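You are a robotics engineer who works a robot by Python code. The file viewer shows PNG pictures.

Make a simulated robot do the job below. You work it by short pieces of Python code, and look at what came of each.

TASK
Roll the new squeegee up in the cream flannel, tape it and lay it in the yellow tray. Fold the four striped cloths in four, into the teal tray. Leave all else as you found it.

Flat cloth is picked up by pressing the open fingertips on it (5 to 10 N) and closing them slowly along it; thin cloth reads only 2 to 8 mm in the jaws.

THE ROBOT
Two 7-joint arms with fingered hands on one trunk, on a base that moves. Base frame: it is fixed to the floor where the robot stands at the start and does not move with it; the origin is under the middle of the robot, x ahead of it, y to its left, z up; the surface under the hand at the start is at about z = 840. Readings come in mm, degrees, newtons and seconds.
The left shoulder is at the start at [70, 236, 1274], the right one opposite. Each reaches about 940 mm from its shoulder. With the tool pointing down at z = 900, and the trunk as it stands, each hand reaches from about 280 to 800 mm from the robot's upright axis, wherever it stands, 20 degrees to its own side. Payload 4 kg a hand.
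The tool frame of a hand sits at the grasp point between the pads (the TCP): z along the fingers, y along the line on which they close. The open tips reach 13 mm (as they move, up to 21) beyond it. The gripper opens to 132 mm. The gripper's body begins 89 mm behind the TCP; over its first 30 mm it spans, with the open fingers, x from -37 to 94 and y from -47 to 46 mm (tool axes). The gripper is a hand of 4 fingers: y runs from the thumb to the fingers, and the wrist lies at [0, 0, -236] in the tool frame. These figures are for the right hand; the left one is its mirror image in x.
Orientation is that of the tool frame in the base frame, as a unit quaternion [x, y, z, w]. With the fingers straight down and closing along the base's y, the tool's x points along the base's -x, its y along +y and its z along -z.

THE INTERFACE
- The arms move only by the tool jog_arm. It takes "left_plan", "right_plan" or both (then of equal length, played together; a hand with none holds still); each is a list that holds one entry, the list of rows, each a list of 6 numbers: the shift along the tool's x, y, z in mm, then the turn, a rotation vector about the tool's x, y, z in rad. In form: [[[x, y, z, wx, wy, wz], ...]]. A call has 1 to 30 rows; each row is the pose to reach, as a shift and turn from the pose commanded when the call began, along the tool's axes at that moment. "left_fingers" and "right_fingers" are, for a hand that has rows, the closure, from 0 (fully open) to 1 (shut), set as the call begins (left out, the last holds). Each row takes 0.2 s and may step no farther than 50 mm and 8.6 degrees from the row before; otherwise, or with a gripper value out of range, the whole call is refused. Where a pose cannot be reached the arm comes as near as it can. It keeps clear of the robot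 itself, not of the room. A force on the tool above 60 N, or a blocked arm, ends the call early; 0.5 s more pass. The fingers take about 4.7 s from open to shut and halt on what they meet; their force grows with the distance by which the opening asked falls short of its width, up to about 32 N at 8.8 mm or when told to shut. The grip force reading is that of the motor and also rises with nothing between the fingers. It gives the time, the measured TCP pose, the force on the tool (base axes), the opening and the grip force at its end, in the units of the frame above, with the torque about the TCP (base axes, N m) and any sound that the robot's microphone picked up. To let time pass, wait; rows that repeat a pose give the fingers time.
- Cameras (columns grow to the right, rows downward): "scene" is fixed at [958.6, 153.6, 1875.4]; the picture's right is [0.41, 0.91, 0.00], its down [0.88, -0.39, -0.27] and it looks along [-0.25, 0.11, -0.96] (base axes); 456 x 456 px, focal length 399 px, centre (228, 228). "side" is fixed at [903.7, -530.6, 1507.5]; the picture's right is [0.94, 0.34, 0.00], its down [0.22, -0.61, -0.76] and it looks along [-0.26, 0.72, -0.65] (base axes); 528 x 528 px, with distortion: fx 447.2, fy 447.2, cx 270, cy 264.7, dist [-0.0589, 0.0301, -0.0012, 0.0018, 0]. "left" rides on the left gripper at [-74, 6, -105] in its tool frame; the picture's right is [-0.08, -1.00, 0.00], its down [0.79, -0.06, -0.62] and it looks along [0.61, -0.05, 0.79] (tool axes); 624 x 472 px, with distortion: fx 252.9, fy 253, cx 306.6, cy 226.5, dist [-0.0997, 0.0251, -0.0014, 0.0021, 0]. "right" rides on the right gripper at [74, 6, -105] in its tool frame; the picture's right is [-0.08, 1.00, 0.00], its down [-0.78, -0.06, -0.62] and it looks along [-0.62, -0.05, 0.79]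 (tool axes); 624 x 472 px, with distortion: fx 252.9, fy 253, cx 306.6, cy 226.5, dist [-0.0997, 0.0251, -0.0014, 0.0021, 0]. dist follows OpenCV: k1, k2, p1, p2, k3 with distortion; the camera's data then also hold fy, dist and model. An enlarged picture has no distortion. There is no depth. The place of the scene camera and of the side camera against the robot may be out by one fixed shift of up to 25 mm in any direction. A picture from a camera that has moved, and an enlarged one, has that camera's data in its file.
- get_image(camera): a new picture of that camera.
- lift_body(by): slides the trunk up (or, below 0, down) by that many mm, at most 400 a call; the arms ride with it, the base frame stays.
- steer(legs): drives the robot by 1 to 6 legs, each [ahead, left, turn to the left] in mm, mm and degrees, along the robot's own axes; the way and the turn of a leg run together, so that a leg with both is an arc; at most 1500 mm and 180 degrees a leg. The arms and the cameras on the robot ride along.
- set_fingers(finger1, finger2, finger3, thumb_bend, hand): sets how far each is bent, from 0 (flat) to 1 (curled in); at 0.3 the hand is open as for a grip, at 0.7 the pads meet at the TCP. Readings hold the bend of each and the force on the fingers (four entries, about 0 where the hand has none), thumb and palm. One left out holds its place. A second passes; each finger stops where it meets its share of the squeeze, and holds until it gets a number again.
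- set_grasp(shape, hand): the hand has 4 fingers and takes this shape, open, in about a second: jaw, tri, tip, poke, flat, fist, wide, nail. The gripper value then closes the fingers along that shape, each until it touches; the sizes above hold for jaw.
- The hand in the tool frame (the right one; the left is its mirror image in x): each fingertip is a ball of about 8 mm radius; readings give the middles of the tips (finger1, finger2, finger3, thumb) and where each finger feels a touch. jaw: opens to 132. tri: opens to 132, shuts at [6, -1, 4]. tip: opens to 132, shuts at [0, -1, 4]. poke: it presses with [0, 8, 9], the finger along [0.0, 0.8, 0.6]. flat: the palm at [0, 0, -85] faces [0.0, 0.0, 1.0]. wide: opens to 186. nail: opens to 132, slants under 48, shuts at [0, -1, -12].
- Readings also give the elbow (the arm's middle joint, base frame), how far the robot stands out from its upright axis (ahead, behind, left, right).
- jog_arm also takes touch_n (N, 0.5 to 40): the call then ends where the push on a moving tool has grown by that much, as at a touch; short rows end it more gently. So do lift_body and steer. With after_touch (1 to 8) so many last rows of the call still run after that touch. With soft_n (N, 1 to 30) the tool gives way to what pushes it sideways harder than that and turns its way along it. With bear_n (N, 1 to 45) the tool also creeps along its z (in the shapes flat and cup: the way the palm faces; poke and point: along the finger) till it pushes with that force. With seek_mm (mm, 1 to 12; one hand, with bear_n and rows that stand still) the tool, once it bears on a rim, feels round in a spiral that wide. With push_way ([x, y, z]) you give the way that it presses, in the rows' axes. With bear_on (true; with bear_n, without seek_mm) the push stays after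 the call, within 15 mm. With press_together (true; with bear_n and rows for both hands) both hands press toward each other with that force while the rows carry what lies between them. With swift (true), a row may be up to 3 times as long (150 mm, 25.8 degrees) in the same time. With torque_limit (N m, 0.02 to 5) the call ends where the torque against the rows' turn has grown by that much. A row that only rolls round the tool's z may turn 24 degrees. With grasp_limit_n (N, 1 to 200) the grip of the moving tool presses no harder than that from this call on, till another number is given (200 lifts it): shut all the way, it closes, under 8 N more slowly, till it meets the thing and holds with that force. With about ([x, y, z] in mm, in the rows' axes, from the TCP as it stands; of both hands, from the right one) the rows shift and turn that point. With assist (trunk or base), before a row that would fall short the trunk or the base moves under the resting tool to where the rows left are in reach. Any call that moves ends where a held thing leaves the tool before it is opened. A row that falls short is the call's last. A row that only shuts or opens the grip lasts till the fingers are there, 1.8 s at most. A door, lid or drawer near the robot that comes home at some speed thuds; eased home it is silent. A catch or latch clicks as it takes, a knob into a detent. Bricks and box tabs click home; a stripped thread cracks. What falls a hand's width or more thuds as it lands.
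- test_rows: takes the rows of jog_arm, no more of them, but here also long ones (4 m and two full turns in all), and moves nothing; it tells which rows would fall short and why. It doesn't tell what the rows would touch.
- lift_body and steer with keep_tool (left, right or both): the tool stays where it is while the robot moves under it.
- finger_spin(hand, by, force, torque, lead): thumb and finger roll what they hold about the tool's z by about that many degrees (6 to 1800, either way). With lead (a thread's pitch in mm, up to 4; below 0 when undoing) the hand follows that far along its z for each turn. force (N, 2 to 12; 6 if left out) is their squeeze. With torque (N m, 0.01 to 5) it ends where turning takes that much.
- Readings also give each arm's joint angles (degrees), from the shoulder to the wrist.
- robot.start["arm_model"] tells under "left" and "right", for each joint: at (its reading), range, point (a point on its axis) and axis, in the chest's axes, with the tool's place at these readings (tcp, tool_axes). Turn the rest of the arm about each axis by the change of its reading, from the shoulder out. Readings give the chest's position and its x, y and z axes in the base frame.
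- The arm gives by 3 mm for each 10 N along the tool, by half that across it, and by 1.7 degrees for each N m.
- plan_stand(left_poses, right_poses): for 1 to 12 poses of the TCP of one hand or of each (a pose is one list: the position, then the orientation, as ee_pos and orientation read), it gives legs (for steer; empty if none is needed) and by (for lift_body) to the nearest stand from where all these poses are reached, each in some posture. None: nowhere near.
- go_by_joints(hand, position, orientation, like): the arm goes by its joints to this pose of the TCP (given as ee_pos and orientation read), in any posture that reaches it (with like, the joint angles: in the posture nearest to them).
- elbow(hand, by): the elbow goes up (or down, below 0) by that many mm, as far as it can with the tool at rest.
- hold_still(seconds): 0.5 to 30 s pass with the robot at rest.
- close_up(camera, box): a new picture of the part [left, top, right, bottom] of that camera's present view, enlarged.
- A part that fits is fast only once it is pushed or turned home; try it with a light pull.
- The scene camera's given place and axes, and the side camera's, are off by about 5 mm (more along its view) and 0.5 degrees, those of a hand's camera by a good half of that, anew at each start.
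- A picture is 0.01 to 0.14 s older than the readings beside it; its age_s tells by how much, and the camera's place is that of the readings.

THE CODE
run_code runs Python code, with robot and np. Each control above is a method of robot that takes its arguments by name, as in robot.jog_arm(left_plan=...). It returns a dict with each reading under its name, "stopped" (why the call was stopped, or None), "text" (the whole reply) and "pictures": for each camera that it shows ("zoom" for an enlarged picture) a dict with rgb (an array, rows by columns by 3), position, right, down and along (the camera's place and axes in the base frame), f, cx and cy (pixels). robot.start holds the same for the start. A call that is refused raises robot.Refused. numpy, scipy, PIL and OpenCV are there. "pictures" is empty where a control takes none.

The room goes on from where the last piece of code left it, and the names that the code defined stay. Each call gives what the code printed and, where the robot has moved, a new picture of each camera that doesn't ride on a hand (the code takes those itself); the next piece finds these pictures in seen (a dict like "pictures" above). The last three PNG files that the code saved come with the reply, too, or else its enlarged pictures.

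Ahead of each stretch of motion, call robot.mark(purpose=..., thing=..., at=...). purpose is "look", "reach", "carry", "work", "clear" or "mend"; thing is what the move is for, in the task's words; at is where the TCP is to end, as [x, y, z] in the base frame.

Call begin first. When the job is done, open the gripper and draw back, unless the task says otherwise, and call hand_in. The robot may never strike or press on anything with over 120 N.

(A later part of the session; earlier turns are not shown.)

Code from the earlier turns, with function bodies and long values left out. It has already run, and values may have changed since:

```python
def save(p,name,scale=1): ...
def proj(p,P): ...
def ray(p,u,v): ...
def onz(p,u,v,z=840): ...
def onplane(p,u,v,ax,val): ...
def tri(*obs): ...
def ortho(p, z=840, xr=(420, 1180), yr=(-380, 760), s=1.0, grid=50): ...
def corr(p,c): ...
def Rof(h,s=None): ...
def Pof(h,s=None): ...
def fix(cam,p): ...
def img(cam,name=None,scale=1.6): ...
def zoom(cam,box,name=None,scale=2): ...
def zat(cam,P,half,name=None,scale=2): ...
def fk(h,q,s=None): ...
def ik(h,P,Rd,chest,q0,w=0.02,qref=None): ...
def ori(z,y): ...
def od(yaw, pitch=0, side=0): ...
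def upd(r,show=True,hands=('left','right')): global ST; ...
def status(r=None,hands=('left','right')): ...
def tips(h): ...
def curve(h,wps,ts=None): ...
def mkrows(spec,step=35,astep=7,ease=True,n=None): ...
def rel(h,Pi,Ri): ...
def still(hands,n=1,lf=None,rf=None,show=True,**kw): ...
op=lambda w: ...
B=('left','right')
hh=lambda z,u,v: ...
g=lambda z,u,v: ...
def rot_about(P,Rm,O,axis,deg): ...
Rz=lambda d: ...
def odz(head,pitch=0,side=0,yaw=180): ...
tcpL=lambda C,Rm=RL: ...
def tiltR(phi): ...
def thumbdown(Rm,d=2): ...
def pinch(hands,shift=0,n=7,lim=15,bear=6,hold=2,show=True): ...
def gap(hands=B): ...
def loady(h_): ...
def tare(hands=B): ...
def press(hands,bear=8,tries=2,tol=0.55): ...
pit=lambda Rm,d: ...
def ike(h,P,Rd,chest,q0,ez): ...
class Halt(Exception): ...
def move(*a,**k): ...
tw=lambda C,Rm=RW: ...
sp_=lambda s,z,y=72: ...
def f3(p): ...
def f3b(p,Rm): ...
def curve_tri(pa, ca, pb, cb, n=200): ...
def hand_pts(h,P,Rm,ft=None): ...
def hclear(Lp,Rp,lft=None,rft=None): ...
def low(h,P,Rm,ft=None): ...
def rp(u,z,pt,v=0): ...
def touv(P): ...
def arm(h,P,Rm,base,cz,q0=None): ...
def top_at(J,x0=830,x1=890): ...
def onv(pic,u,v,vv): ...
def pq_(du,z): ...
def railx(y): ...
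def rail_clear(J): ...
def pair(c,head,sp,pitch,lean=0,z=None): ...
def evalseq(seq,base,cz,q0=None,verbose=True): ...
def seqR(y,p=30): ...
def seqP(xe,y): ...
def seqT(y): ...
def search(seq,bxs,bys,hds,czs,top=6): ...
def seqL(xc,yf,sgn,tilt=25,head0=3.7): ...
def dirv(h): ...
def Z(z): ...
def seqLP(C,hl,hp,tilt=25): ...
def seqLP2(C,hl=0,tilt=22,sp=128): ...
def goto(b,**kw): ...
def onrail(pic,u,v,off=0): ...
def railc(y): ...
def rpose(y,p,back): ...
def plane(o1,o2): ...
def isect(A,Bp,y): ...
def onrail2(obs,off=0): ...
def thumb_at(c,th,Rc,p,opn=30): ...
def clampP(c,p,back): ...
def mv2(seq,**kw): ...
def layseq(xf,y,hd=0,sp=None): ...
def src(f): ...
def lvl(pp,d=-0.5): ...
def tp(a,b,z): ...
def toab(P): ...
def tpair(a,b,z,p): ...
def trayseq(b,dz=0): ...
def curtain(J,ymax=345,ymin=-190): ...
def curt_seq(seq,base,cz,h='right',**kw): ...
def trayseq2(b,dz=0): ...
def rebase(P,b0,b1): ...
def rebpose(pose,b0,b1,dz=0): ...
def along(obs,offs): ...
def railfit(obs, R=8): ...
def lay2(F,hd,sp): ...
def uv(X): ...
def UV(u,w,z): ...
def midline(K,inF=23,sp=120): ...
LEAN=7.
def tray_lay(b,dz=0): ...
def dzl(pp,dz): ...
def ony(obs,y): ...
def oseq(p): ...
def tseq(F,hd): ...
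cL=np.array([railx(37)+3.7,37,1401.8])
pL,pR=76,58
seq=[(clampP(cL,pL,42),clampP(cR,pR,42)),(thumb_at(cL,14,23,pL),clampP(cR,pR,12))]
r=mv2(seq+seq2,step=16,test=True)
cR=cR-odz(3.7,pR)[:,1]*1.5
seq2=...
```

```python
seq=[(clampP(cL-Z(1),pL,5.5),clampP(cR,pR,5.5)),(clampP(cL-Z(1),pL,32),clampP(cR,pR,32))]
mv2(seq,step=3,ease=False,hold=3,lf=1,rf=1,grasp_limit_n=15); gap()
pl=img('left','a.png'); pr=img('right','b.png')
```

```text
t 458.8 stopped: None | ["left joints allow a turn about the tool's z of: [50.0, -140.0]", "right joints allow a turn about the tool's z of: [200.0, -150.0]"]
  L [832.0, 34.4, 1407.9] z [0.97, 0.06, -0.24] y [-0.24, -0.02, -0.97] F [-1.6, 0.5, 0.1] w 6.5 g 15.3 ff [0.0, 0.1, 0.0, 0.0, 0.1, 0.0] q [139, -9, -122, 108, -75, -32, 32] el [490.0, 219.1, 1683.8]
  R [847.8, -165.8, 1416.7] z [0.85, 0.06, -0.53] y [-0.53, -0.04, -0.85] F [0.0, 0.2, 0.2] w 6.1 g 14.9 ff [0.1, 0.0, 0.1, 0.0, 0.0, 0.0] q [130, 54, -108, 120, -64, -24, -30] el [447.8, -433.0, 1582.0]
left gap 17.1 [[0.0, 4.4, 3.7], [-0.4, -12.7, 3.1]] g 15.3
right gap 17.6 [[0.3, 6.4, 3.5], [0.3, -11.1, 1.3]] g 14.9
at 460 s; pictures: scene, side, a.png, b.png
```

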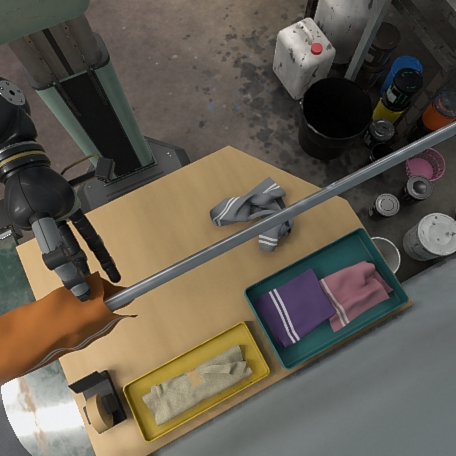

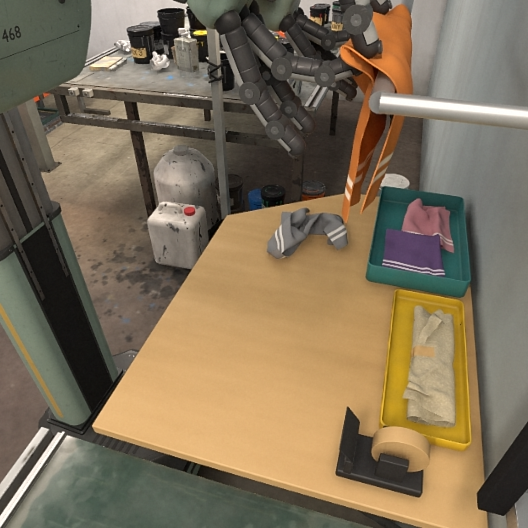

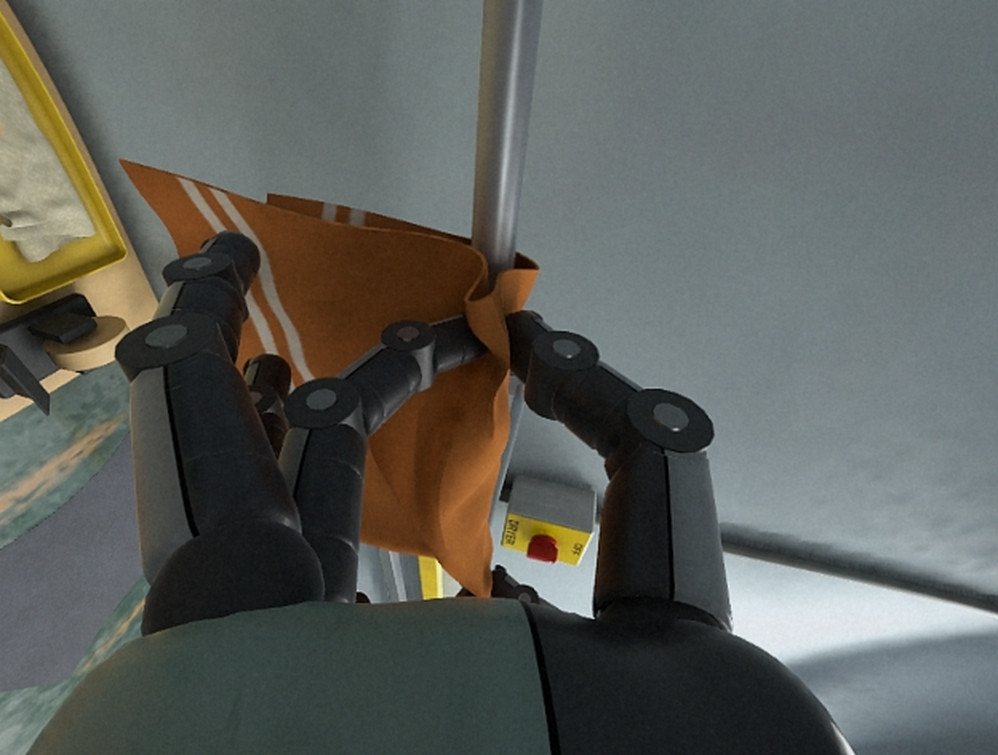

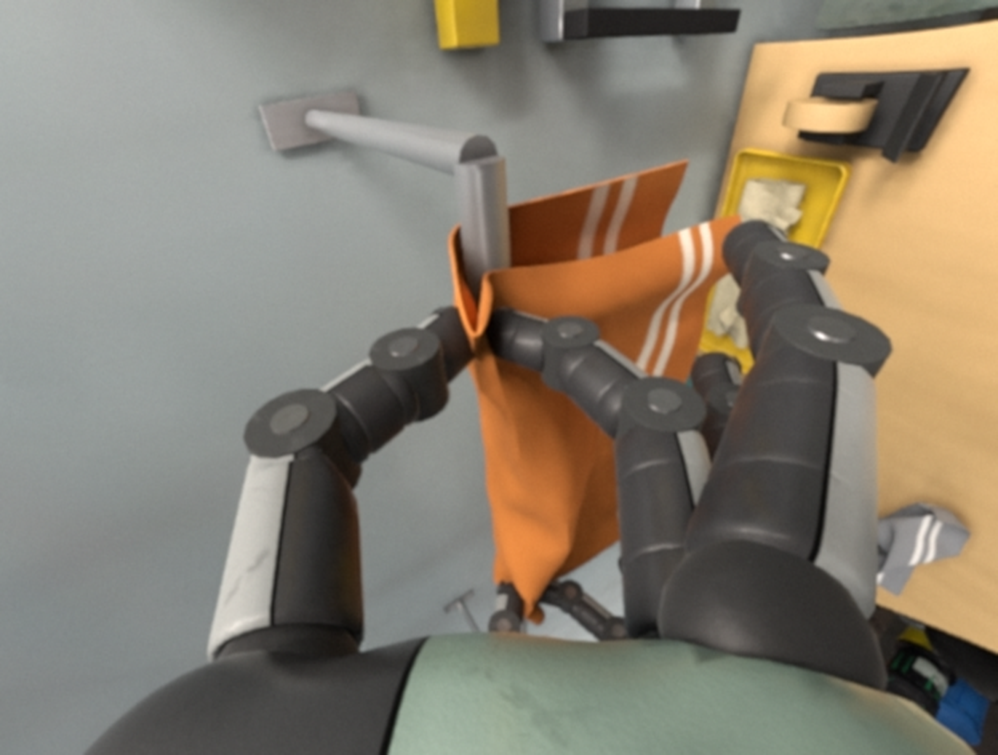

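```python
HD=-12; F=np.array([652,30,0.]); d=dirv(HD); v=dirv(HD+90); SP=211.
c0=(Pof('left')+Pof('right'))/2
seq=[pair(c0+[-42,0,60],3.7,204,58),pair(c0+[-105,8,88],2,208,46),pair([715,-25,1450],-5,SP,36),pair(F+90*d+Z(1340),HD,SP,28)]
r=mv2(seq,step=28,test=True)
if 'every row' in r['text']:
    robot.mark(purpose='carry',thing='orange striped cloth',at=(F+90*d+Z(1170)).round().tolist())
    mv2(seq,step=28); gap()
    upd(robot.lift_body(by=-170),False)
    cc=(Pof('left')+Pof('right'))/2-Z(80)
    z2=zat('side',cc,170,'a.png'); z1=zat('scene',cc,170); pl=img('left','b.png'); pr=img('right','c.png')
```

```text
rows 14 every row is in reach
left fingertips at the last pose, as now bent (base frame): [[701.0, 152.0, 1300.0], [759.0, 116.0, 1336.0], [691.0, 107.0, 1300.0], [774.0, 113.0, 1344.0]]
right fingertips at the last pose, as now bent (base frame): [[649.0, -101.0, 1300.0], [714.0, -92.0, 1335.0], [657.0, -56.0, 1301.0], [729.0, -95.0, 1343.0]]
t 463.7 stopped: None | ["left joints allow a turn about the tool's z of: [170.0, -190.0]", "right joints allow a turn about the tool's z of: [160.0, -190.0]"]
  L [761.7, 115.2, 1340.4] z [0.46, -0.09, -0.88] y [-0.86, 0.18, -0.47] F [-1.0, 0.1, 0.5] w 6.5 g 14.9 ff [0.1, 0.1, 0.0, 0.0, 0.0, 0.0] q [136, 21, -114, 110, -62, 10, -13] el [494.0, 399.1, 1671.1]
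  R [719.0, -93.1, 1340.1] z [0.46, -0.1, -0.88] y [-0.86, 0.18, -0.47] F [-0.1, 0.2, 0.1] w 6.1 g 14.2 ff [0.0, 0.1, 0.0, 0.0, 0.0, 0.1] q [143, 30, -118, 123, -72, 10, 11] el [466.0, -317.9, 1683.9]
left gap 16.0 [[0.0, 4.4, 3.7], [-0.6, -11.6, 3.1]] g 14.9
right gap 18.0 [[0.3, 6.4, 3.5], [-0.9, -11.6, 3.3]] g 14.2
at 467 s; pictures: scene, side, a.png, b.png, c.png
```

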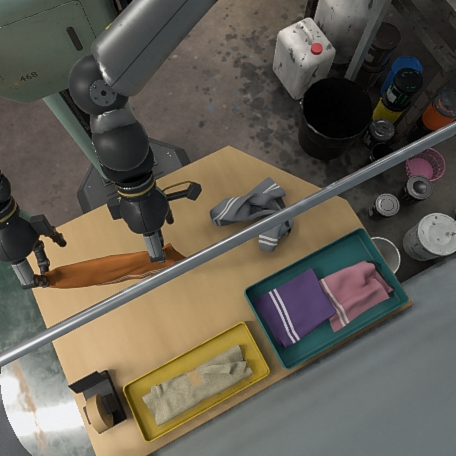

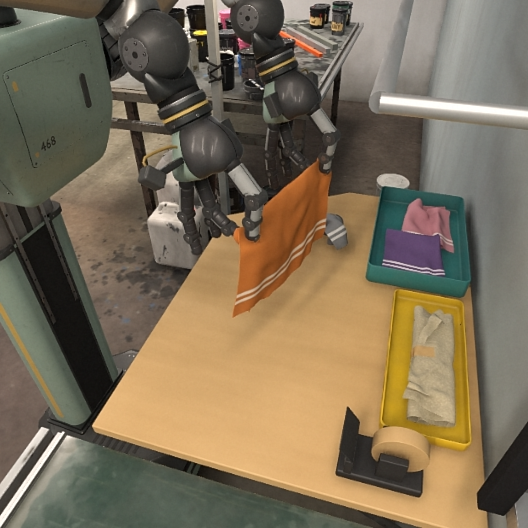

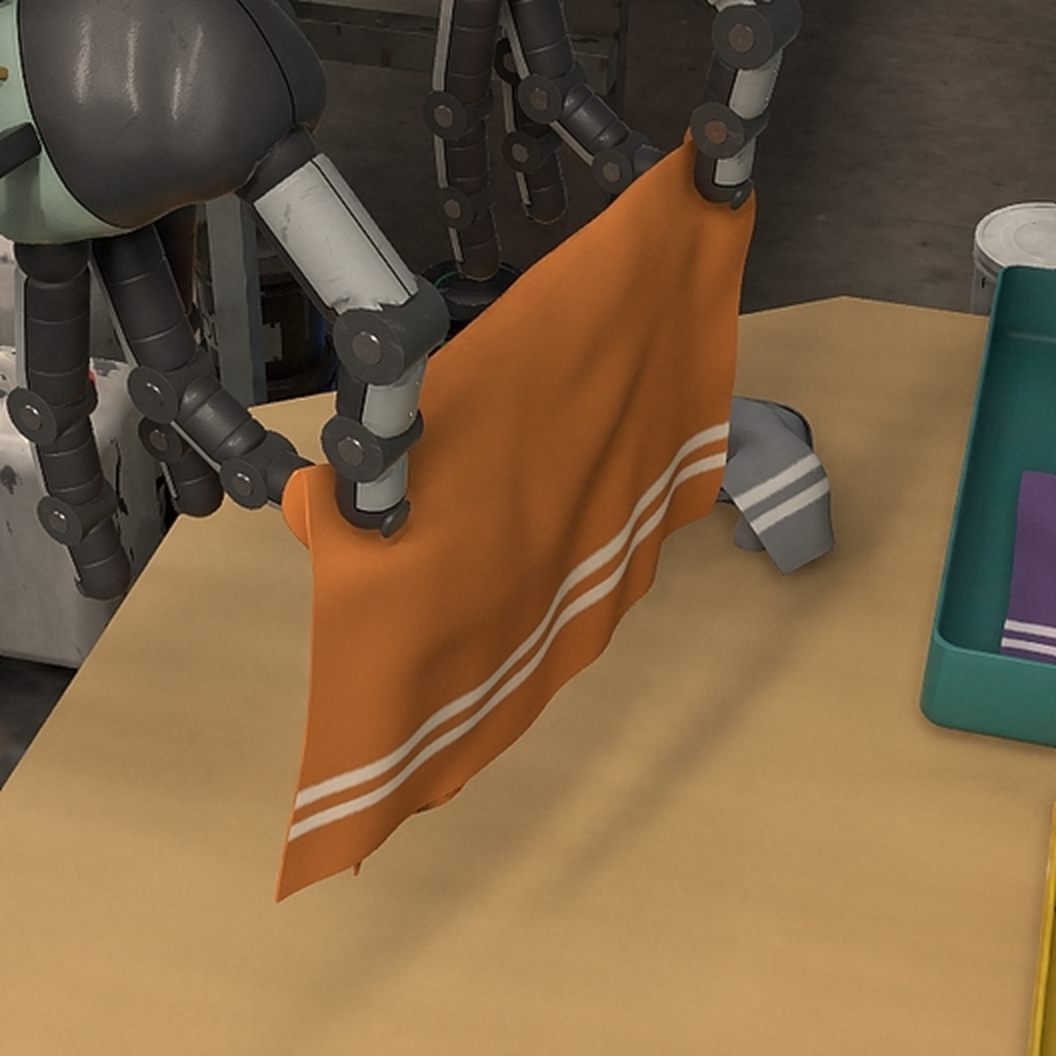

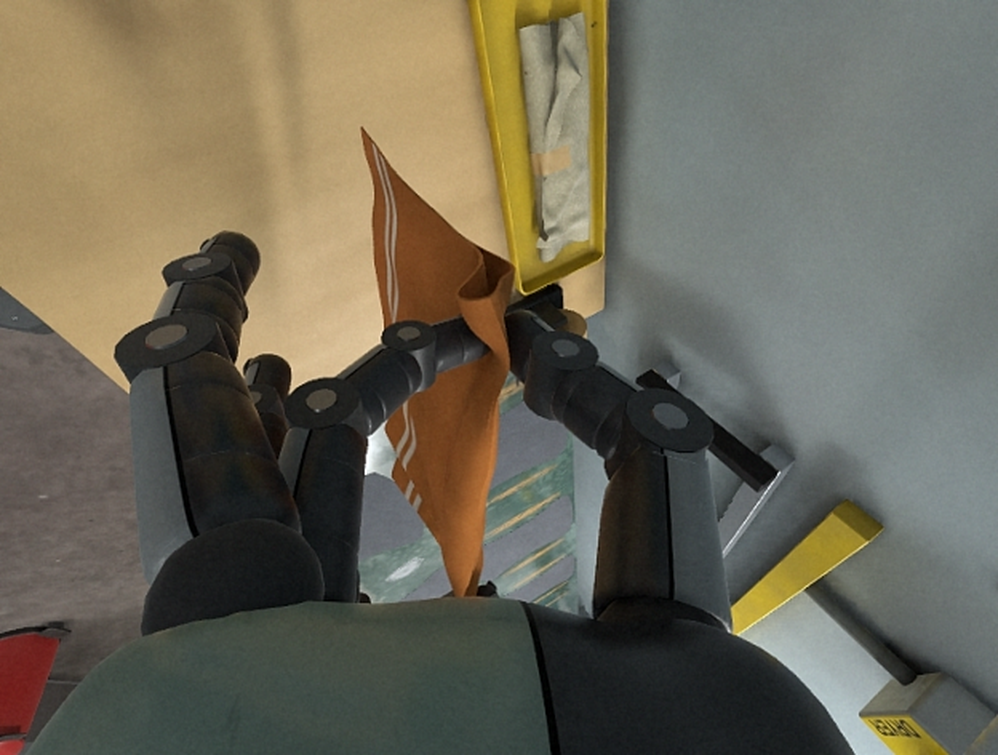

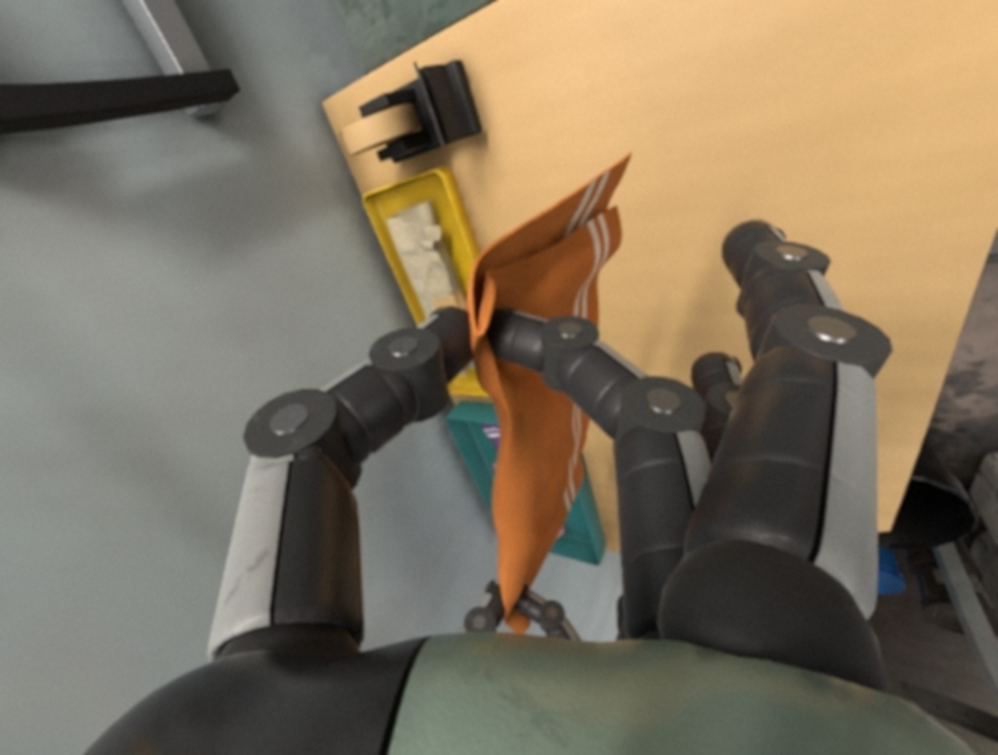

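```python
print('R far',tri(hh(z2,278,902),g(pr,631,153)),'R near',tri(hh(z2,356,875),g(pr,617,206)))
seq=lay2(F,HD,SP)
r=mv2(seq,step=20,test=True)
if 'every row' in r['text']:
    robot.mark(purpose='work',thing='orange striped cloth: lay it folded in half',at=(F+14*d+Z(884)).round().tolist())
    mv2(seq,step=20); gap()
    z1=zat('scene',F+80*d+Z(845),190,'a.png'); z2=zat('side',F+80*d+Z(850),190,'b.png')
```

```text
R far (array([ 702. , -118.8, 1032.6]), [1.7, 1.7]) R near (array([ 715.4,  -89.6, 1019.9]), [1.9, 1.9])
rows 23 every row is in reach
left fingertips at the last pose, as now bent (base frame): [[621.0, 168.0, 854.0], [685.0, 131.0, 879.0], [612.0, 123.0, 854.0], [699.0, 128.0, 884.0]]
right fingertips at the last pose, as now bent (base frame): [[568.0, -83.0, 854.0], [638.0, -74.0, 878.0], [576.0, -38.0, 855.0], [654.0, -78.0, 884.0]]
t 471.7 stopped: None | ["left joints allow a turn about the tool's z of: [170.0, -190.0]", "right joints allow a turn about the tool's z of: [150.0, -200.0]"]
  L [687.2, 130.6, 882.7] z [0.32, -0.06, -0.95] y [-0.93, 0.19, -0.32] F [-0.4, 0.1, 0.5] w 6.5 g 14.7 ff [0.0, 0.1, 0.1, 0.1, 0.0, 0.1] q [105, 18, -126, 116, -53, -18, -10] el [583.0, 384.0, 1342.9]
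  R [643.5, -75.7, 882.8] z [0.32, -0.07, -0.95] y [-0.92, 0.2, -0.33] F [0.0, 0.1, 0.1] w 6.1 g 15.3 ff [0.0, 0.1, 0.0, 0.0, 0.0, 0.1] q [105, 24, -126, 126, -65, -24, 22] el [586.0, -286.1, 1337.0]
left gap 16.0 [[0.0, 4.4, 3.7], [-0.6, -11.6, 3.1]] g 14.7
right gap 18.0 [[0.3, 6.4, 3.5], [-0.9, -11.6, 3.3]] g 15.3
at 472 s; pictures: scene, side, a.png, b.png
```

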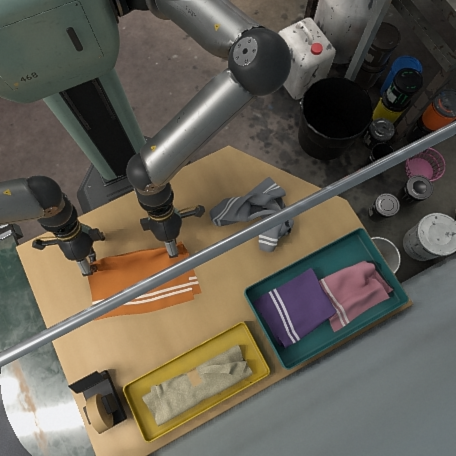

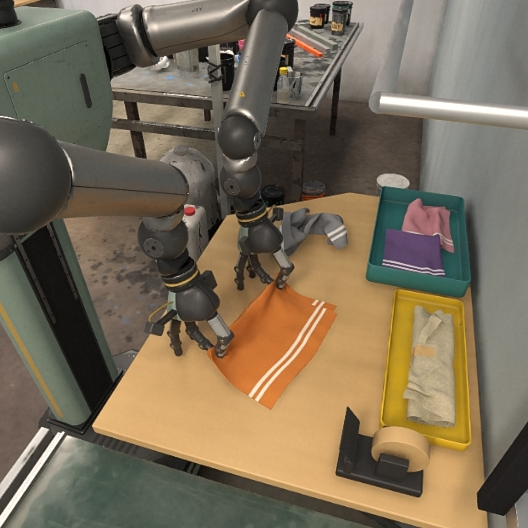

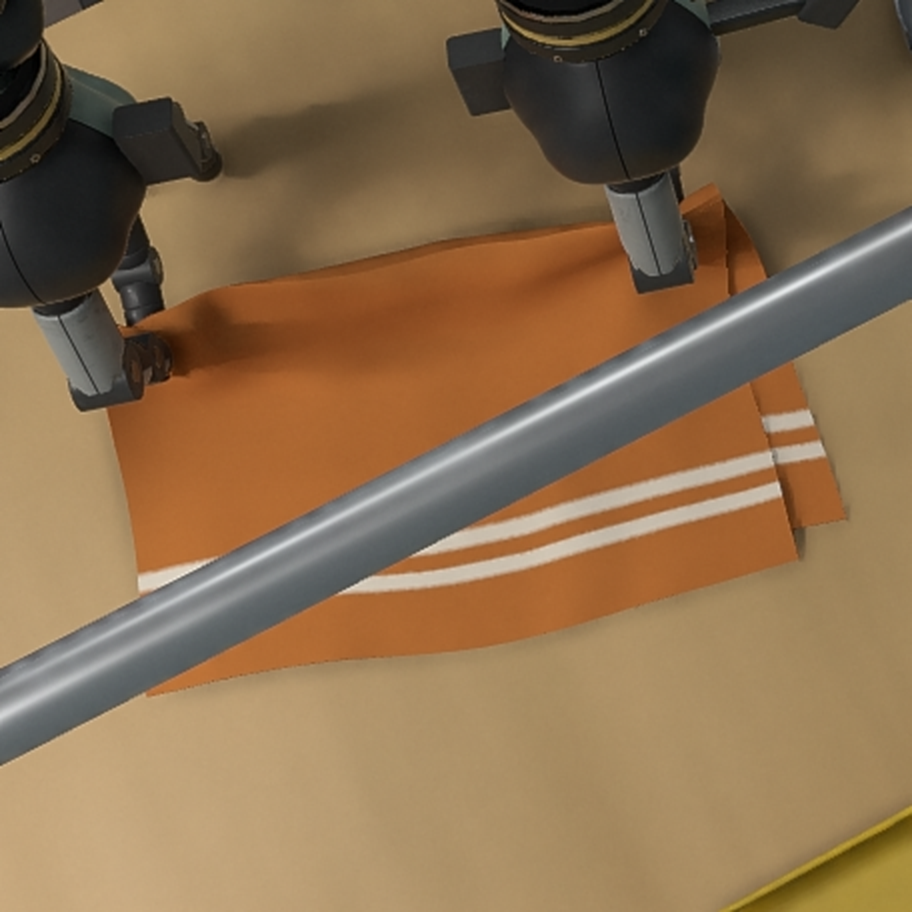

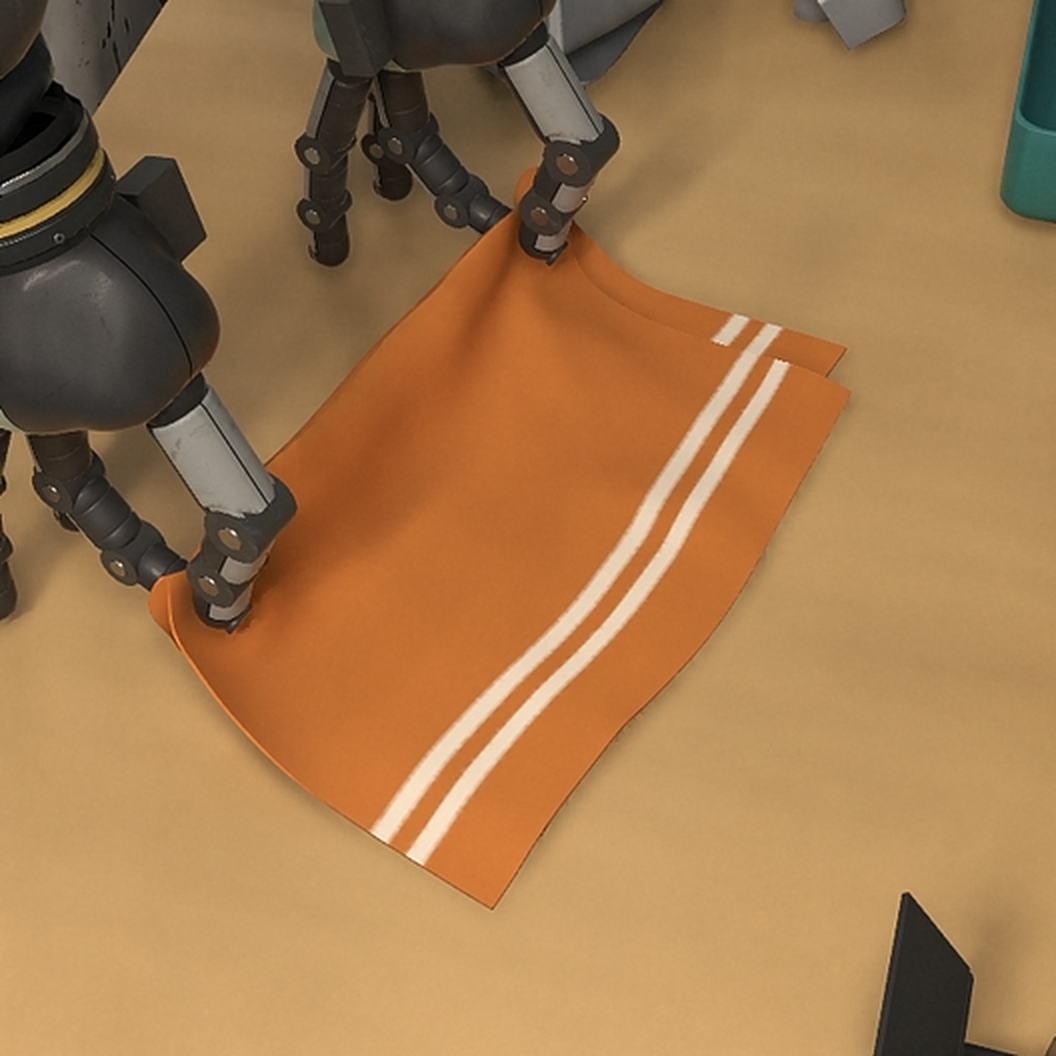

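```python
robot.mark(purpose='clear',thing='orange striped cloth',at=(F+30*d+Z(920)).round().tolist())
mv2([pair(F+2*d+Z(888),HD,SP,18)],n=5,hold=1,lf=op(40),rf=op(40),show=False)
mv2([pair(F+4*d+Z(908),HD,SP,15),pair(F+30*d+Z(922),HD+12,200,8,1)],step=20)
z1=zat('scene',F+80*d+Z(845),190,'a.png'); z2=zat('side',F+80*d+Z(850),190,'b.png'); pr=img('right','c.png'); pl=img('left')
```

```text
t 474.9 stopped: None | ["left joints allow a turn about the tool's z of: [180.0, -180.0]", "right joints allow a turn about the tool's z of: [180.0, -170.0]"]
  L [681.1, 123.8, 922.1] z [0.14, -0.01, -0.99] y [-0.99, 0.01, -0.14] F [-0.5, -0.1, 0.4] w 41.0 g 0.0 ff [0.0, 0.0, 0.0, 0.0, 0.1, 0.0] q [108, 16, -120, 110, -61, 0, 0] el [579.8, 374.0, 1363.1]
  R [681.0, -76.0, 922.8] z [0.14, 0.02, -0.99] y [-0.99, 0.0, -0.14] F [-0.3, 0.2, -0.2] w 40.7 g 0.1 ff [0.1, 0.0, 0.0, 0.0, 0.1, 0.0] q [110, 31, -123, 117, -61, -2, -7] el [563.0, -326.1, 1361.0]
at 475 s; pictures: scene, side, a.png, b.png, c.png
```

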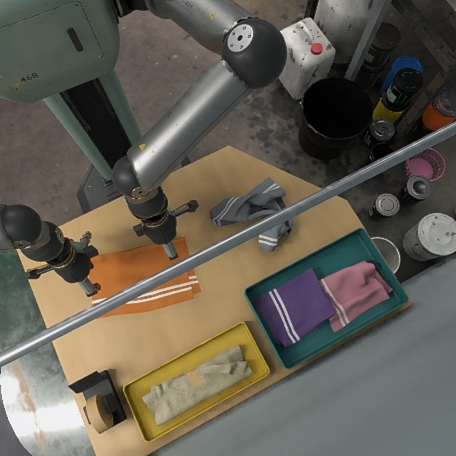

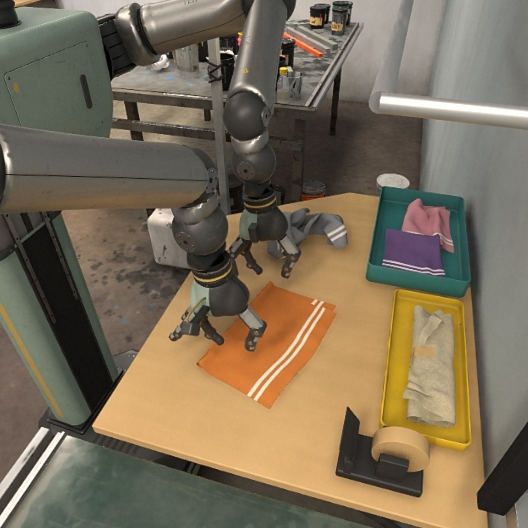

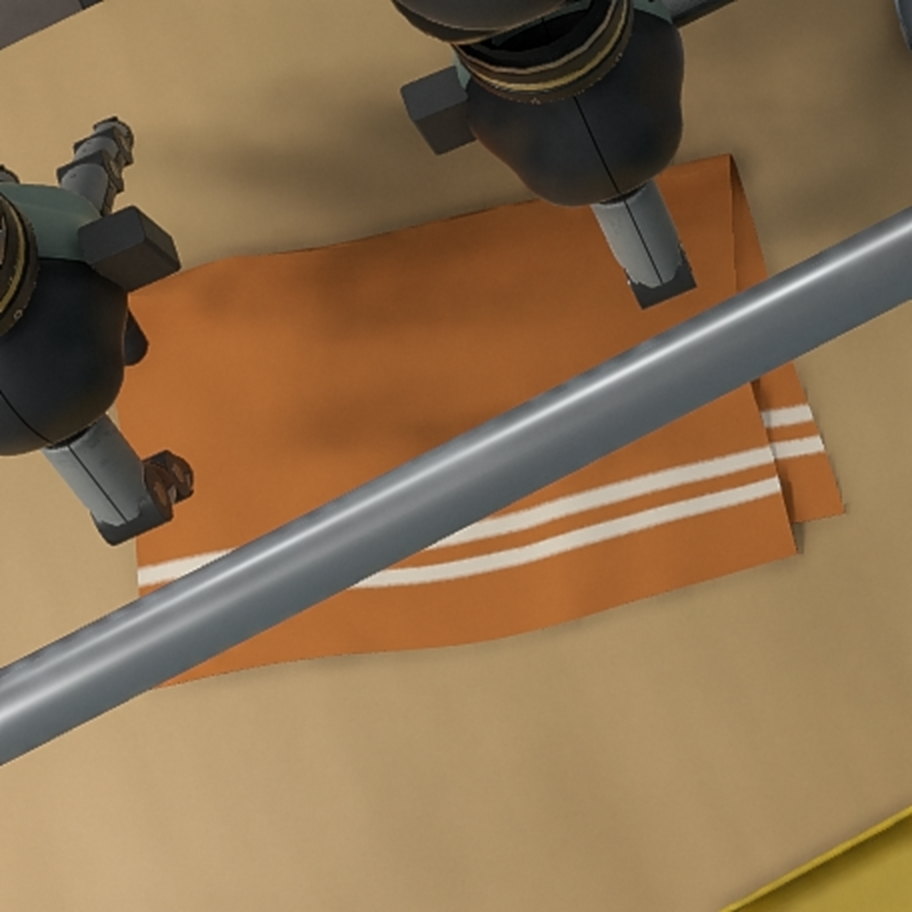

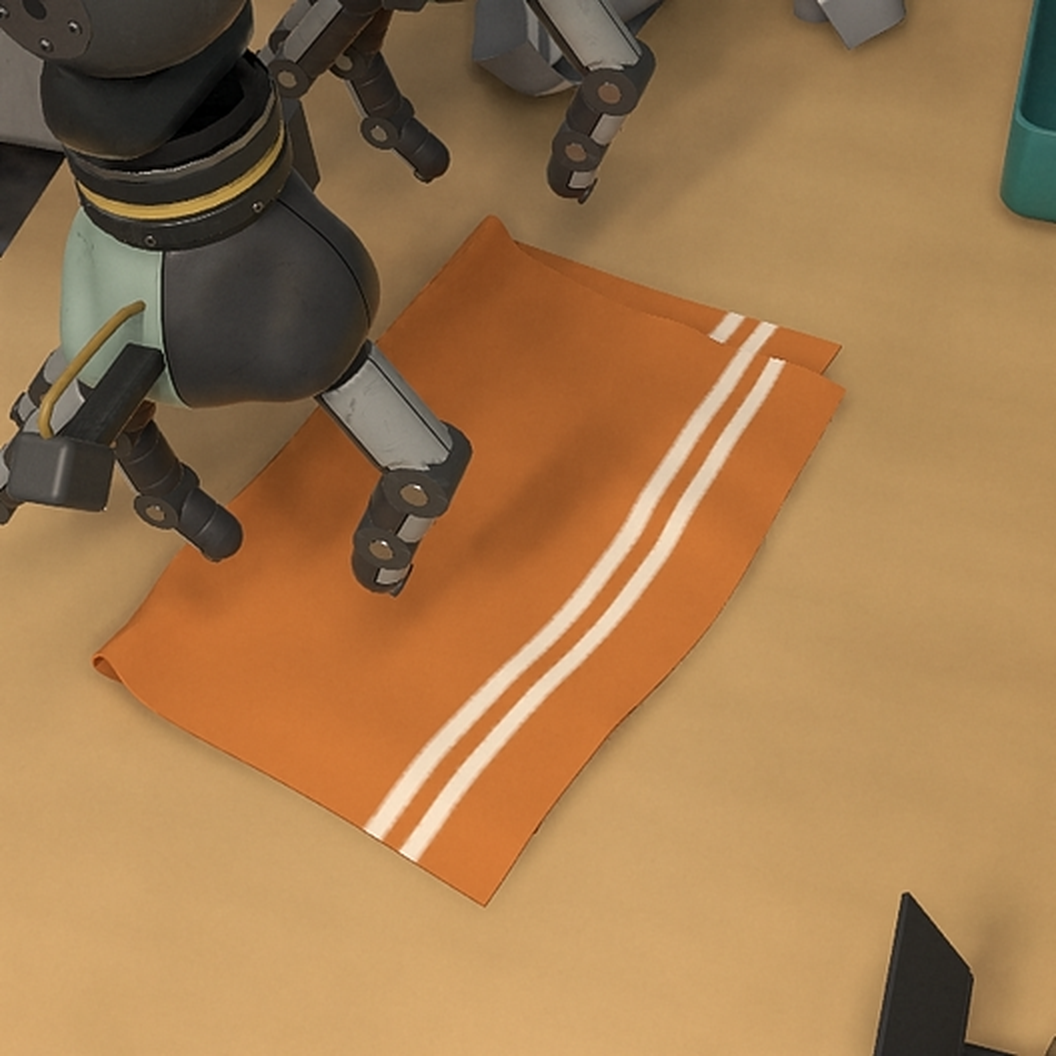

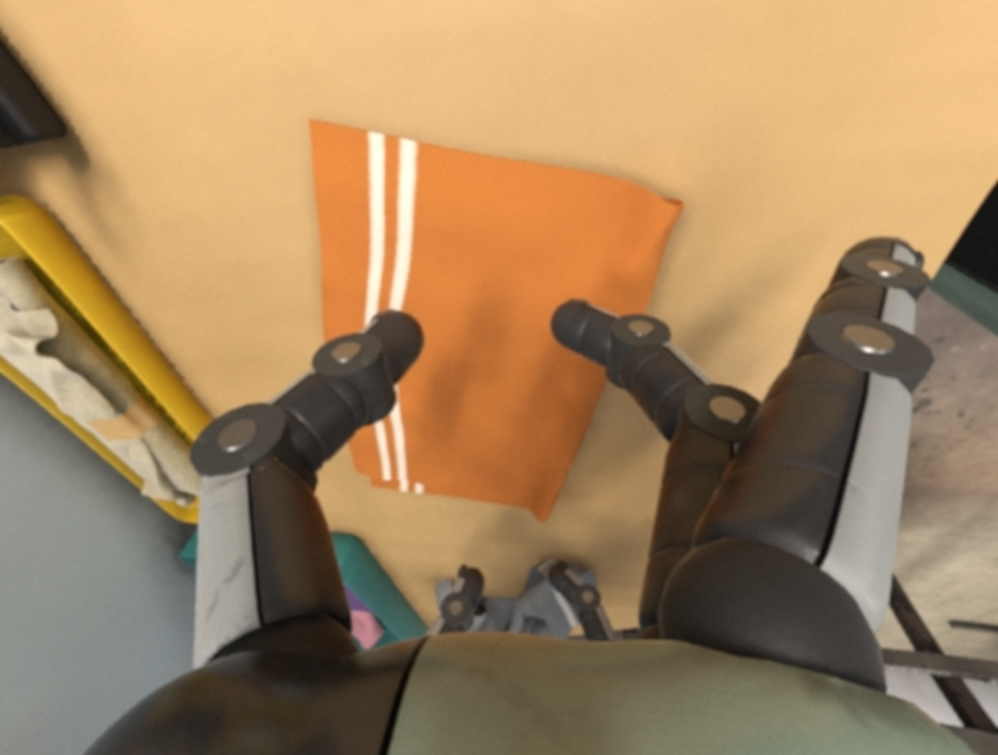

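```python
K={}
for nm,o in (('foldR',(hh(z2,95,662),g(pr,684,203))),('topR',(hh(z2,485,906),g(pr,309,119))),('foldL',(hh(z2,495,215),hh(z1,731,155))),('topL',(hh(z2,845,390),hh(z1,796,553))),('lowL',(hh(z2,840,345),hh(z1,845,512)))):
    K[nm],e=tri(*o); print(nm,uv(K[nm]),e)
K['lowR']=onz(*hh(z2,537,833),841); print(uv(K['lowR']))
SP2=118.; PC,H2=midline(K,23,SP2); print(PC,H2)
def lv2(pp): return ((pp[0][0],thumbdown(pp[0][1],0.5)),(pp[1][0],thumbdown(pp[1][1],1.2)))
seq=[pair(PC+Z(918)+[-10,4,0],(H2+HD+12)/2,165,3,4),lv2(pair(PC+Z(893),H2,SP2,0,LEAN)),lv2(pair(PC+Z(867),H2,SP2,0,LEAN))]
for s in seq: print(hclear(*s))
r=mv2(seq,test=True)
```

```text
foldR [ -15.9 -131.1  852. ] [1.4, 1.4]
topR [ 143.9 -136.3  842.9] [1.3, 1.3]
foldL [-17.7 131.9 853. ] [1.3, 1.3]
topL [145.4 126.5 843.2] [0.1, 0.1]
lowL [133.2 148.7 842. ] [0.3, 0.3]
[ 143.9 -102.6  841. ]
len 158.6 top len 160.9 dir -8.9
[716.7  21.3   0. ] 81.13812618258936
(np.float64(46.9), array([ 677.,   51., 1033.]), array([ 727.,   -8., 1033.]))
(np.float64(12.1), array([ 696.,   25., 1010.]), array([ 738.,   20., 1010.]))
(np.float64(12.1), array([696.,  25., 984.]), array([738.,  20., 984.]))
rows 15 every row is in reach
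left fingertips at the last pose, as now bent (base frame): [[618.0, -67.0, 878.0], [654.0, 2.0, 863.0], [664.0, -73.0, 882.0], [663.0, 59.0, 864.0]]
right fingertips at the last pose, as now bent (base frame): [[783.0, -93.0, 878.0], [770.0, -16.0, 862.0], [738.0, -85.0, 884.0], [778.0, 40.0, 863.0]]
at 475 s; pictures: scene, side
```

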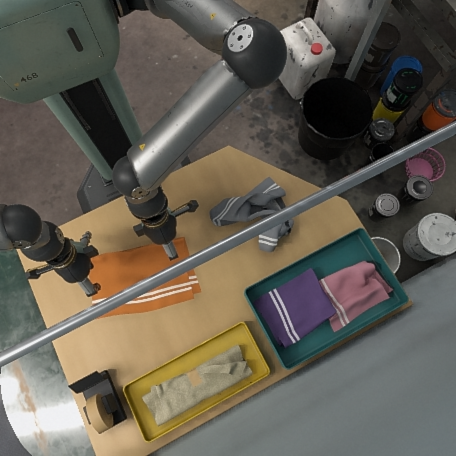

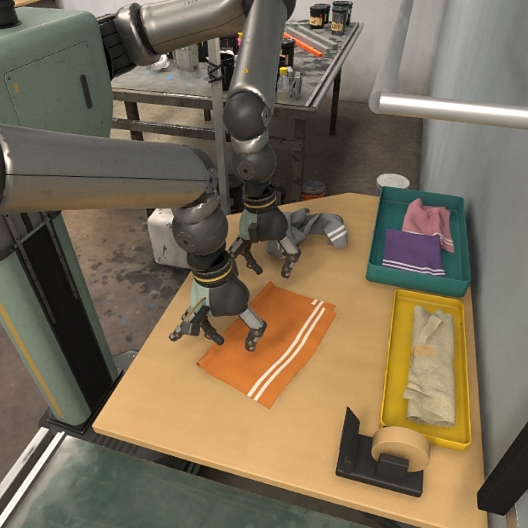

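```python
robot.mark(purpose='reach',thing='orange striped cloth: its middle line',at=(PC+Z(859)).round().tolist())
mv2(seq,step=24,lf=op(36),rf=op(36),show=False); tare(B)
mv2([lv2(pair(PC+Z(859),H2,SP2,0,LEAN))],n=2,show=False)
press(B,tol=0.75)
pl=img('left','b.png'); pr=img('right','c.png')
```

```text
left Fz 6.6 load y 16 of 26 z 857.2 balls [865.6 852.6 872.6 854.4]
right Fz 8.9 load y -12 of 26 z 858.5 balls [867.1 854.  872.1 855.4]
at 480 s; pictures: scene, side, b.png, c.png
```

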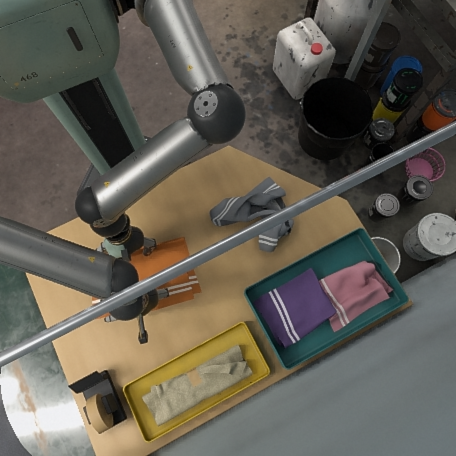

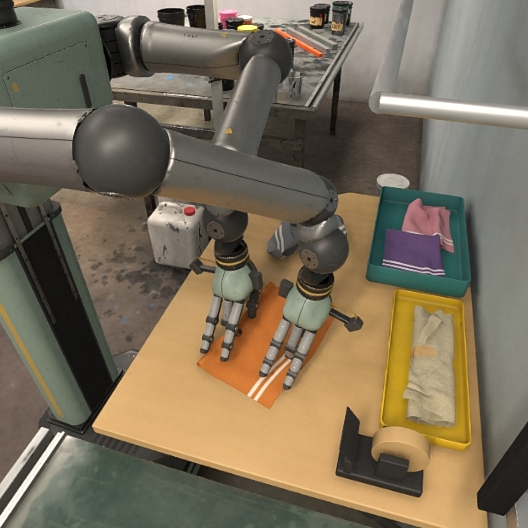

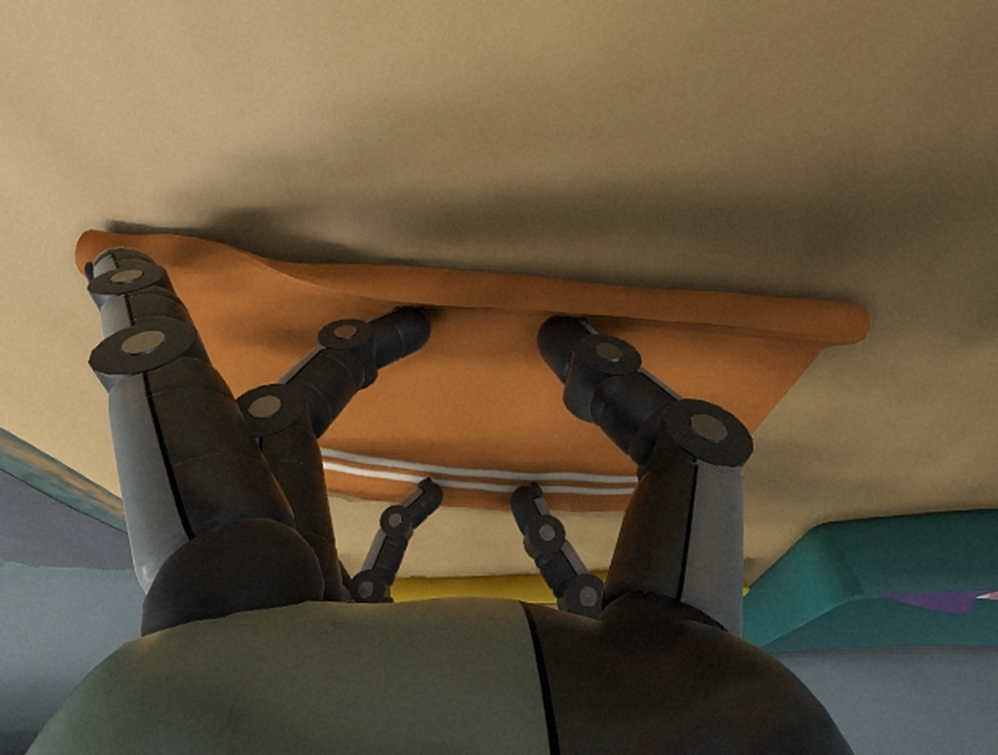

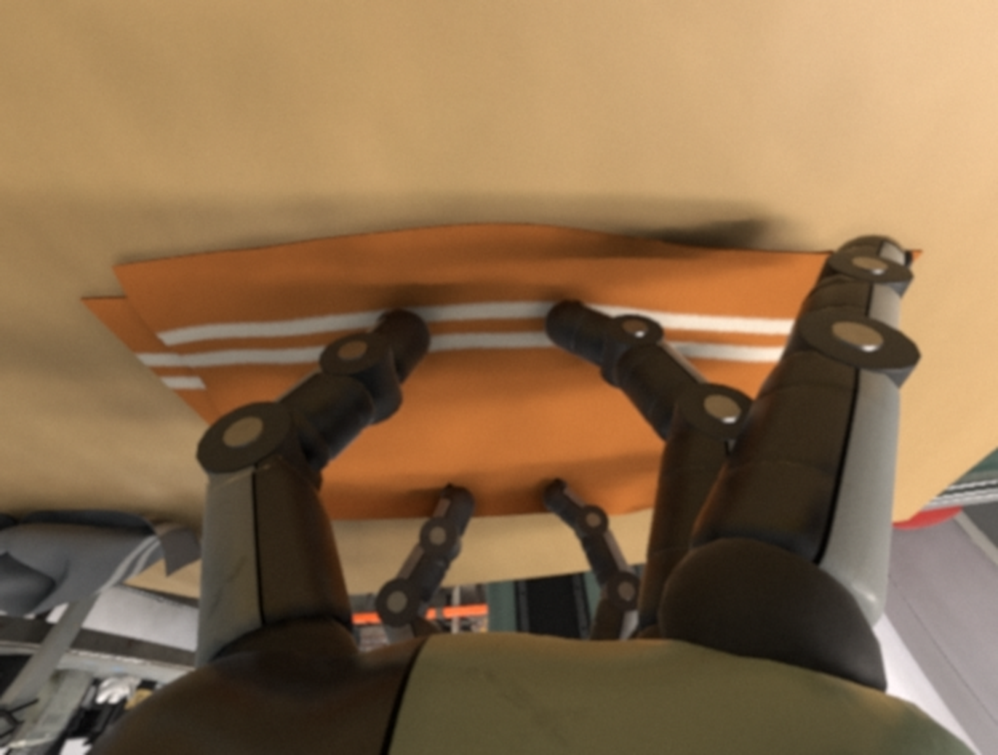

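```python
robot.mark(purpose='work',thing='orange striped cloth: pinch its middle line',at=(PC+Z(859)).round().tolist())
pinch(B,0,bear=8,hold=3)
pl=img('left','b.png'); pr=img('right','c.png')
def tray_lay(b,dzL=0,dzR=0):
    out=[]
    for a,z,p,k in ((-112,987,4,0),(-70,960,0,.1),(-25,934,-2,.4),(8,905,-3,.85),(27,887,-2,1),(36,877,-2,1)):
        pp=tpair(a,b,z,p); out.append(((pp[0][0]+Z(dzL*k),pp[0][1]),(pp[1][0]+Z(dzR*k),pp[1][1])))
    return out
s=[tpair(-150,64,1035,14)]+tray_lay(64,20,14)
for r in search(s,(320,345),(380,430),(4,12),(1270,),top=18): print(r)
```

```text
t 484.7 stopped: None | ["left joints allow a turn about the tool's z of: [270.0, -90.0]", "right joints allow a turn about the tool's z of: [290.0, -80.0]"]
  L [659.8, 31.0, 857.3] z [0.12, -0.02, -0.99] y [-0.15, -0.99, 0.0] F [-0.3, 1.3, 8.1] w 4.4 g 15.2 ff [0.0, 0.0, 0.1, 0.0, 0.0, 0.1] q [93, 4, -112, 97, -67, -7, 82] el [602.0, 299.1, 1275.1]
  R [775.2, 13.9, 858.6] z [-0.12, 0.01, -0.99] y [-0.15, -0.99, 0.01] F [0.1, 1.5, 7.8] w 0.8 g 14.7 ff [0.0, 0.0, 0.0, 0.0, 0.1, 0.0] q [98, 3, -130, 67, -58, 29, -103] el [609.0, -160.0, 1301.1]
left gap 17.7 [[-0.2, 5.9, 4.4], [0.7, -11.7, 2.7]] g 15.2
right gap 17.1 [[0.1, 6.4, 4.8], [0.4, -10.6, 3.2]] g 14.7
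(np.float64(14.7), 345, 430, 4, 1270)
(np.float64(12.8), 345, 380, 4, 1270)
(np.float64(10.8), 345, 380, 12, 1270)
(np.float64(10.7), 320, 430, 4, 1270)
(np.float64(10.5), 345, 430, 12, 1270)
(np.float64(6.4), 320, 380, 4, 1270)
(np.float64(3.0), 320, 380, 12, 1270)
(np.float64(2.0), 320, 430, 12, 1270)
at 485 s; pictures: scene, side, b.png, c.png
```

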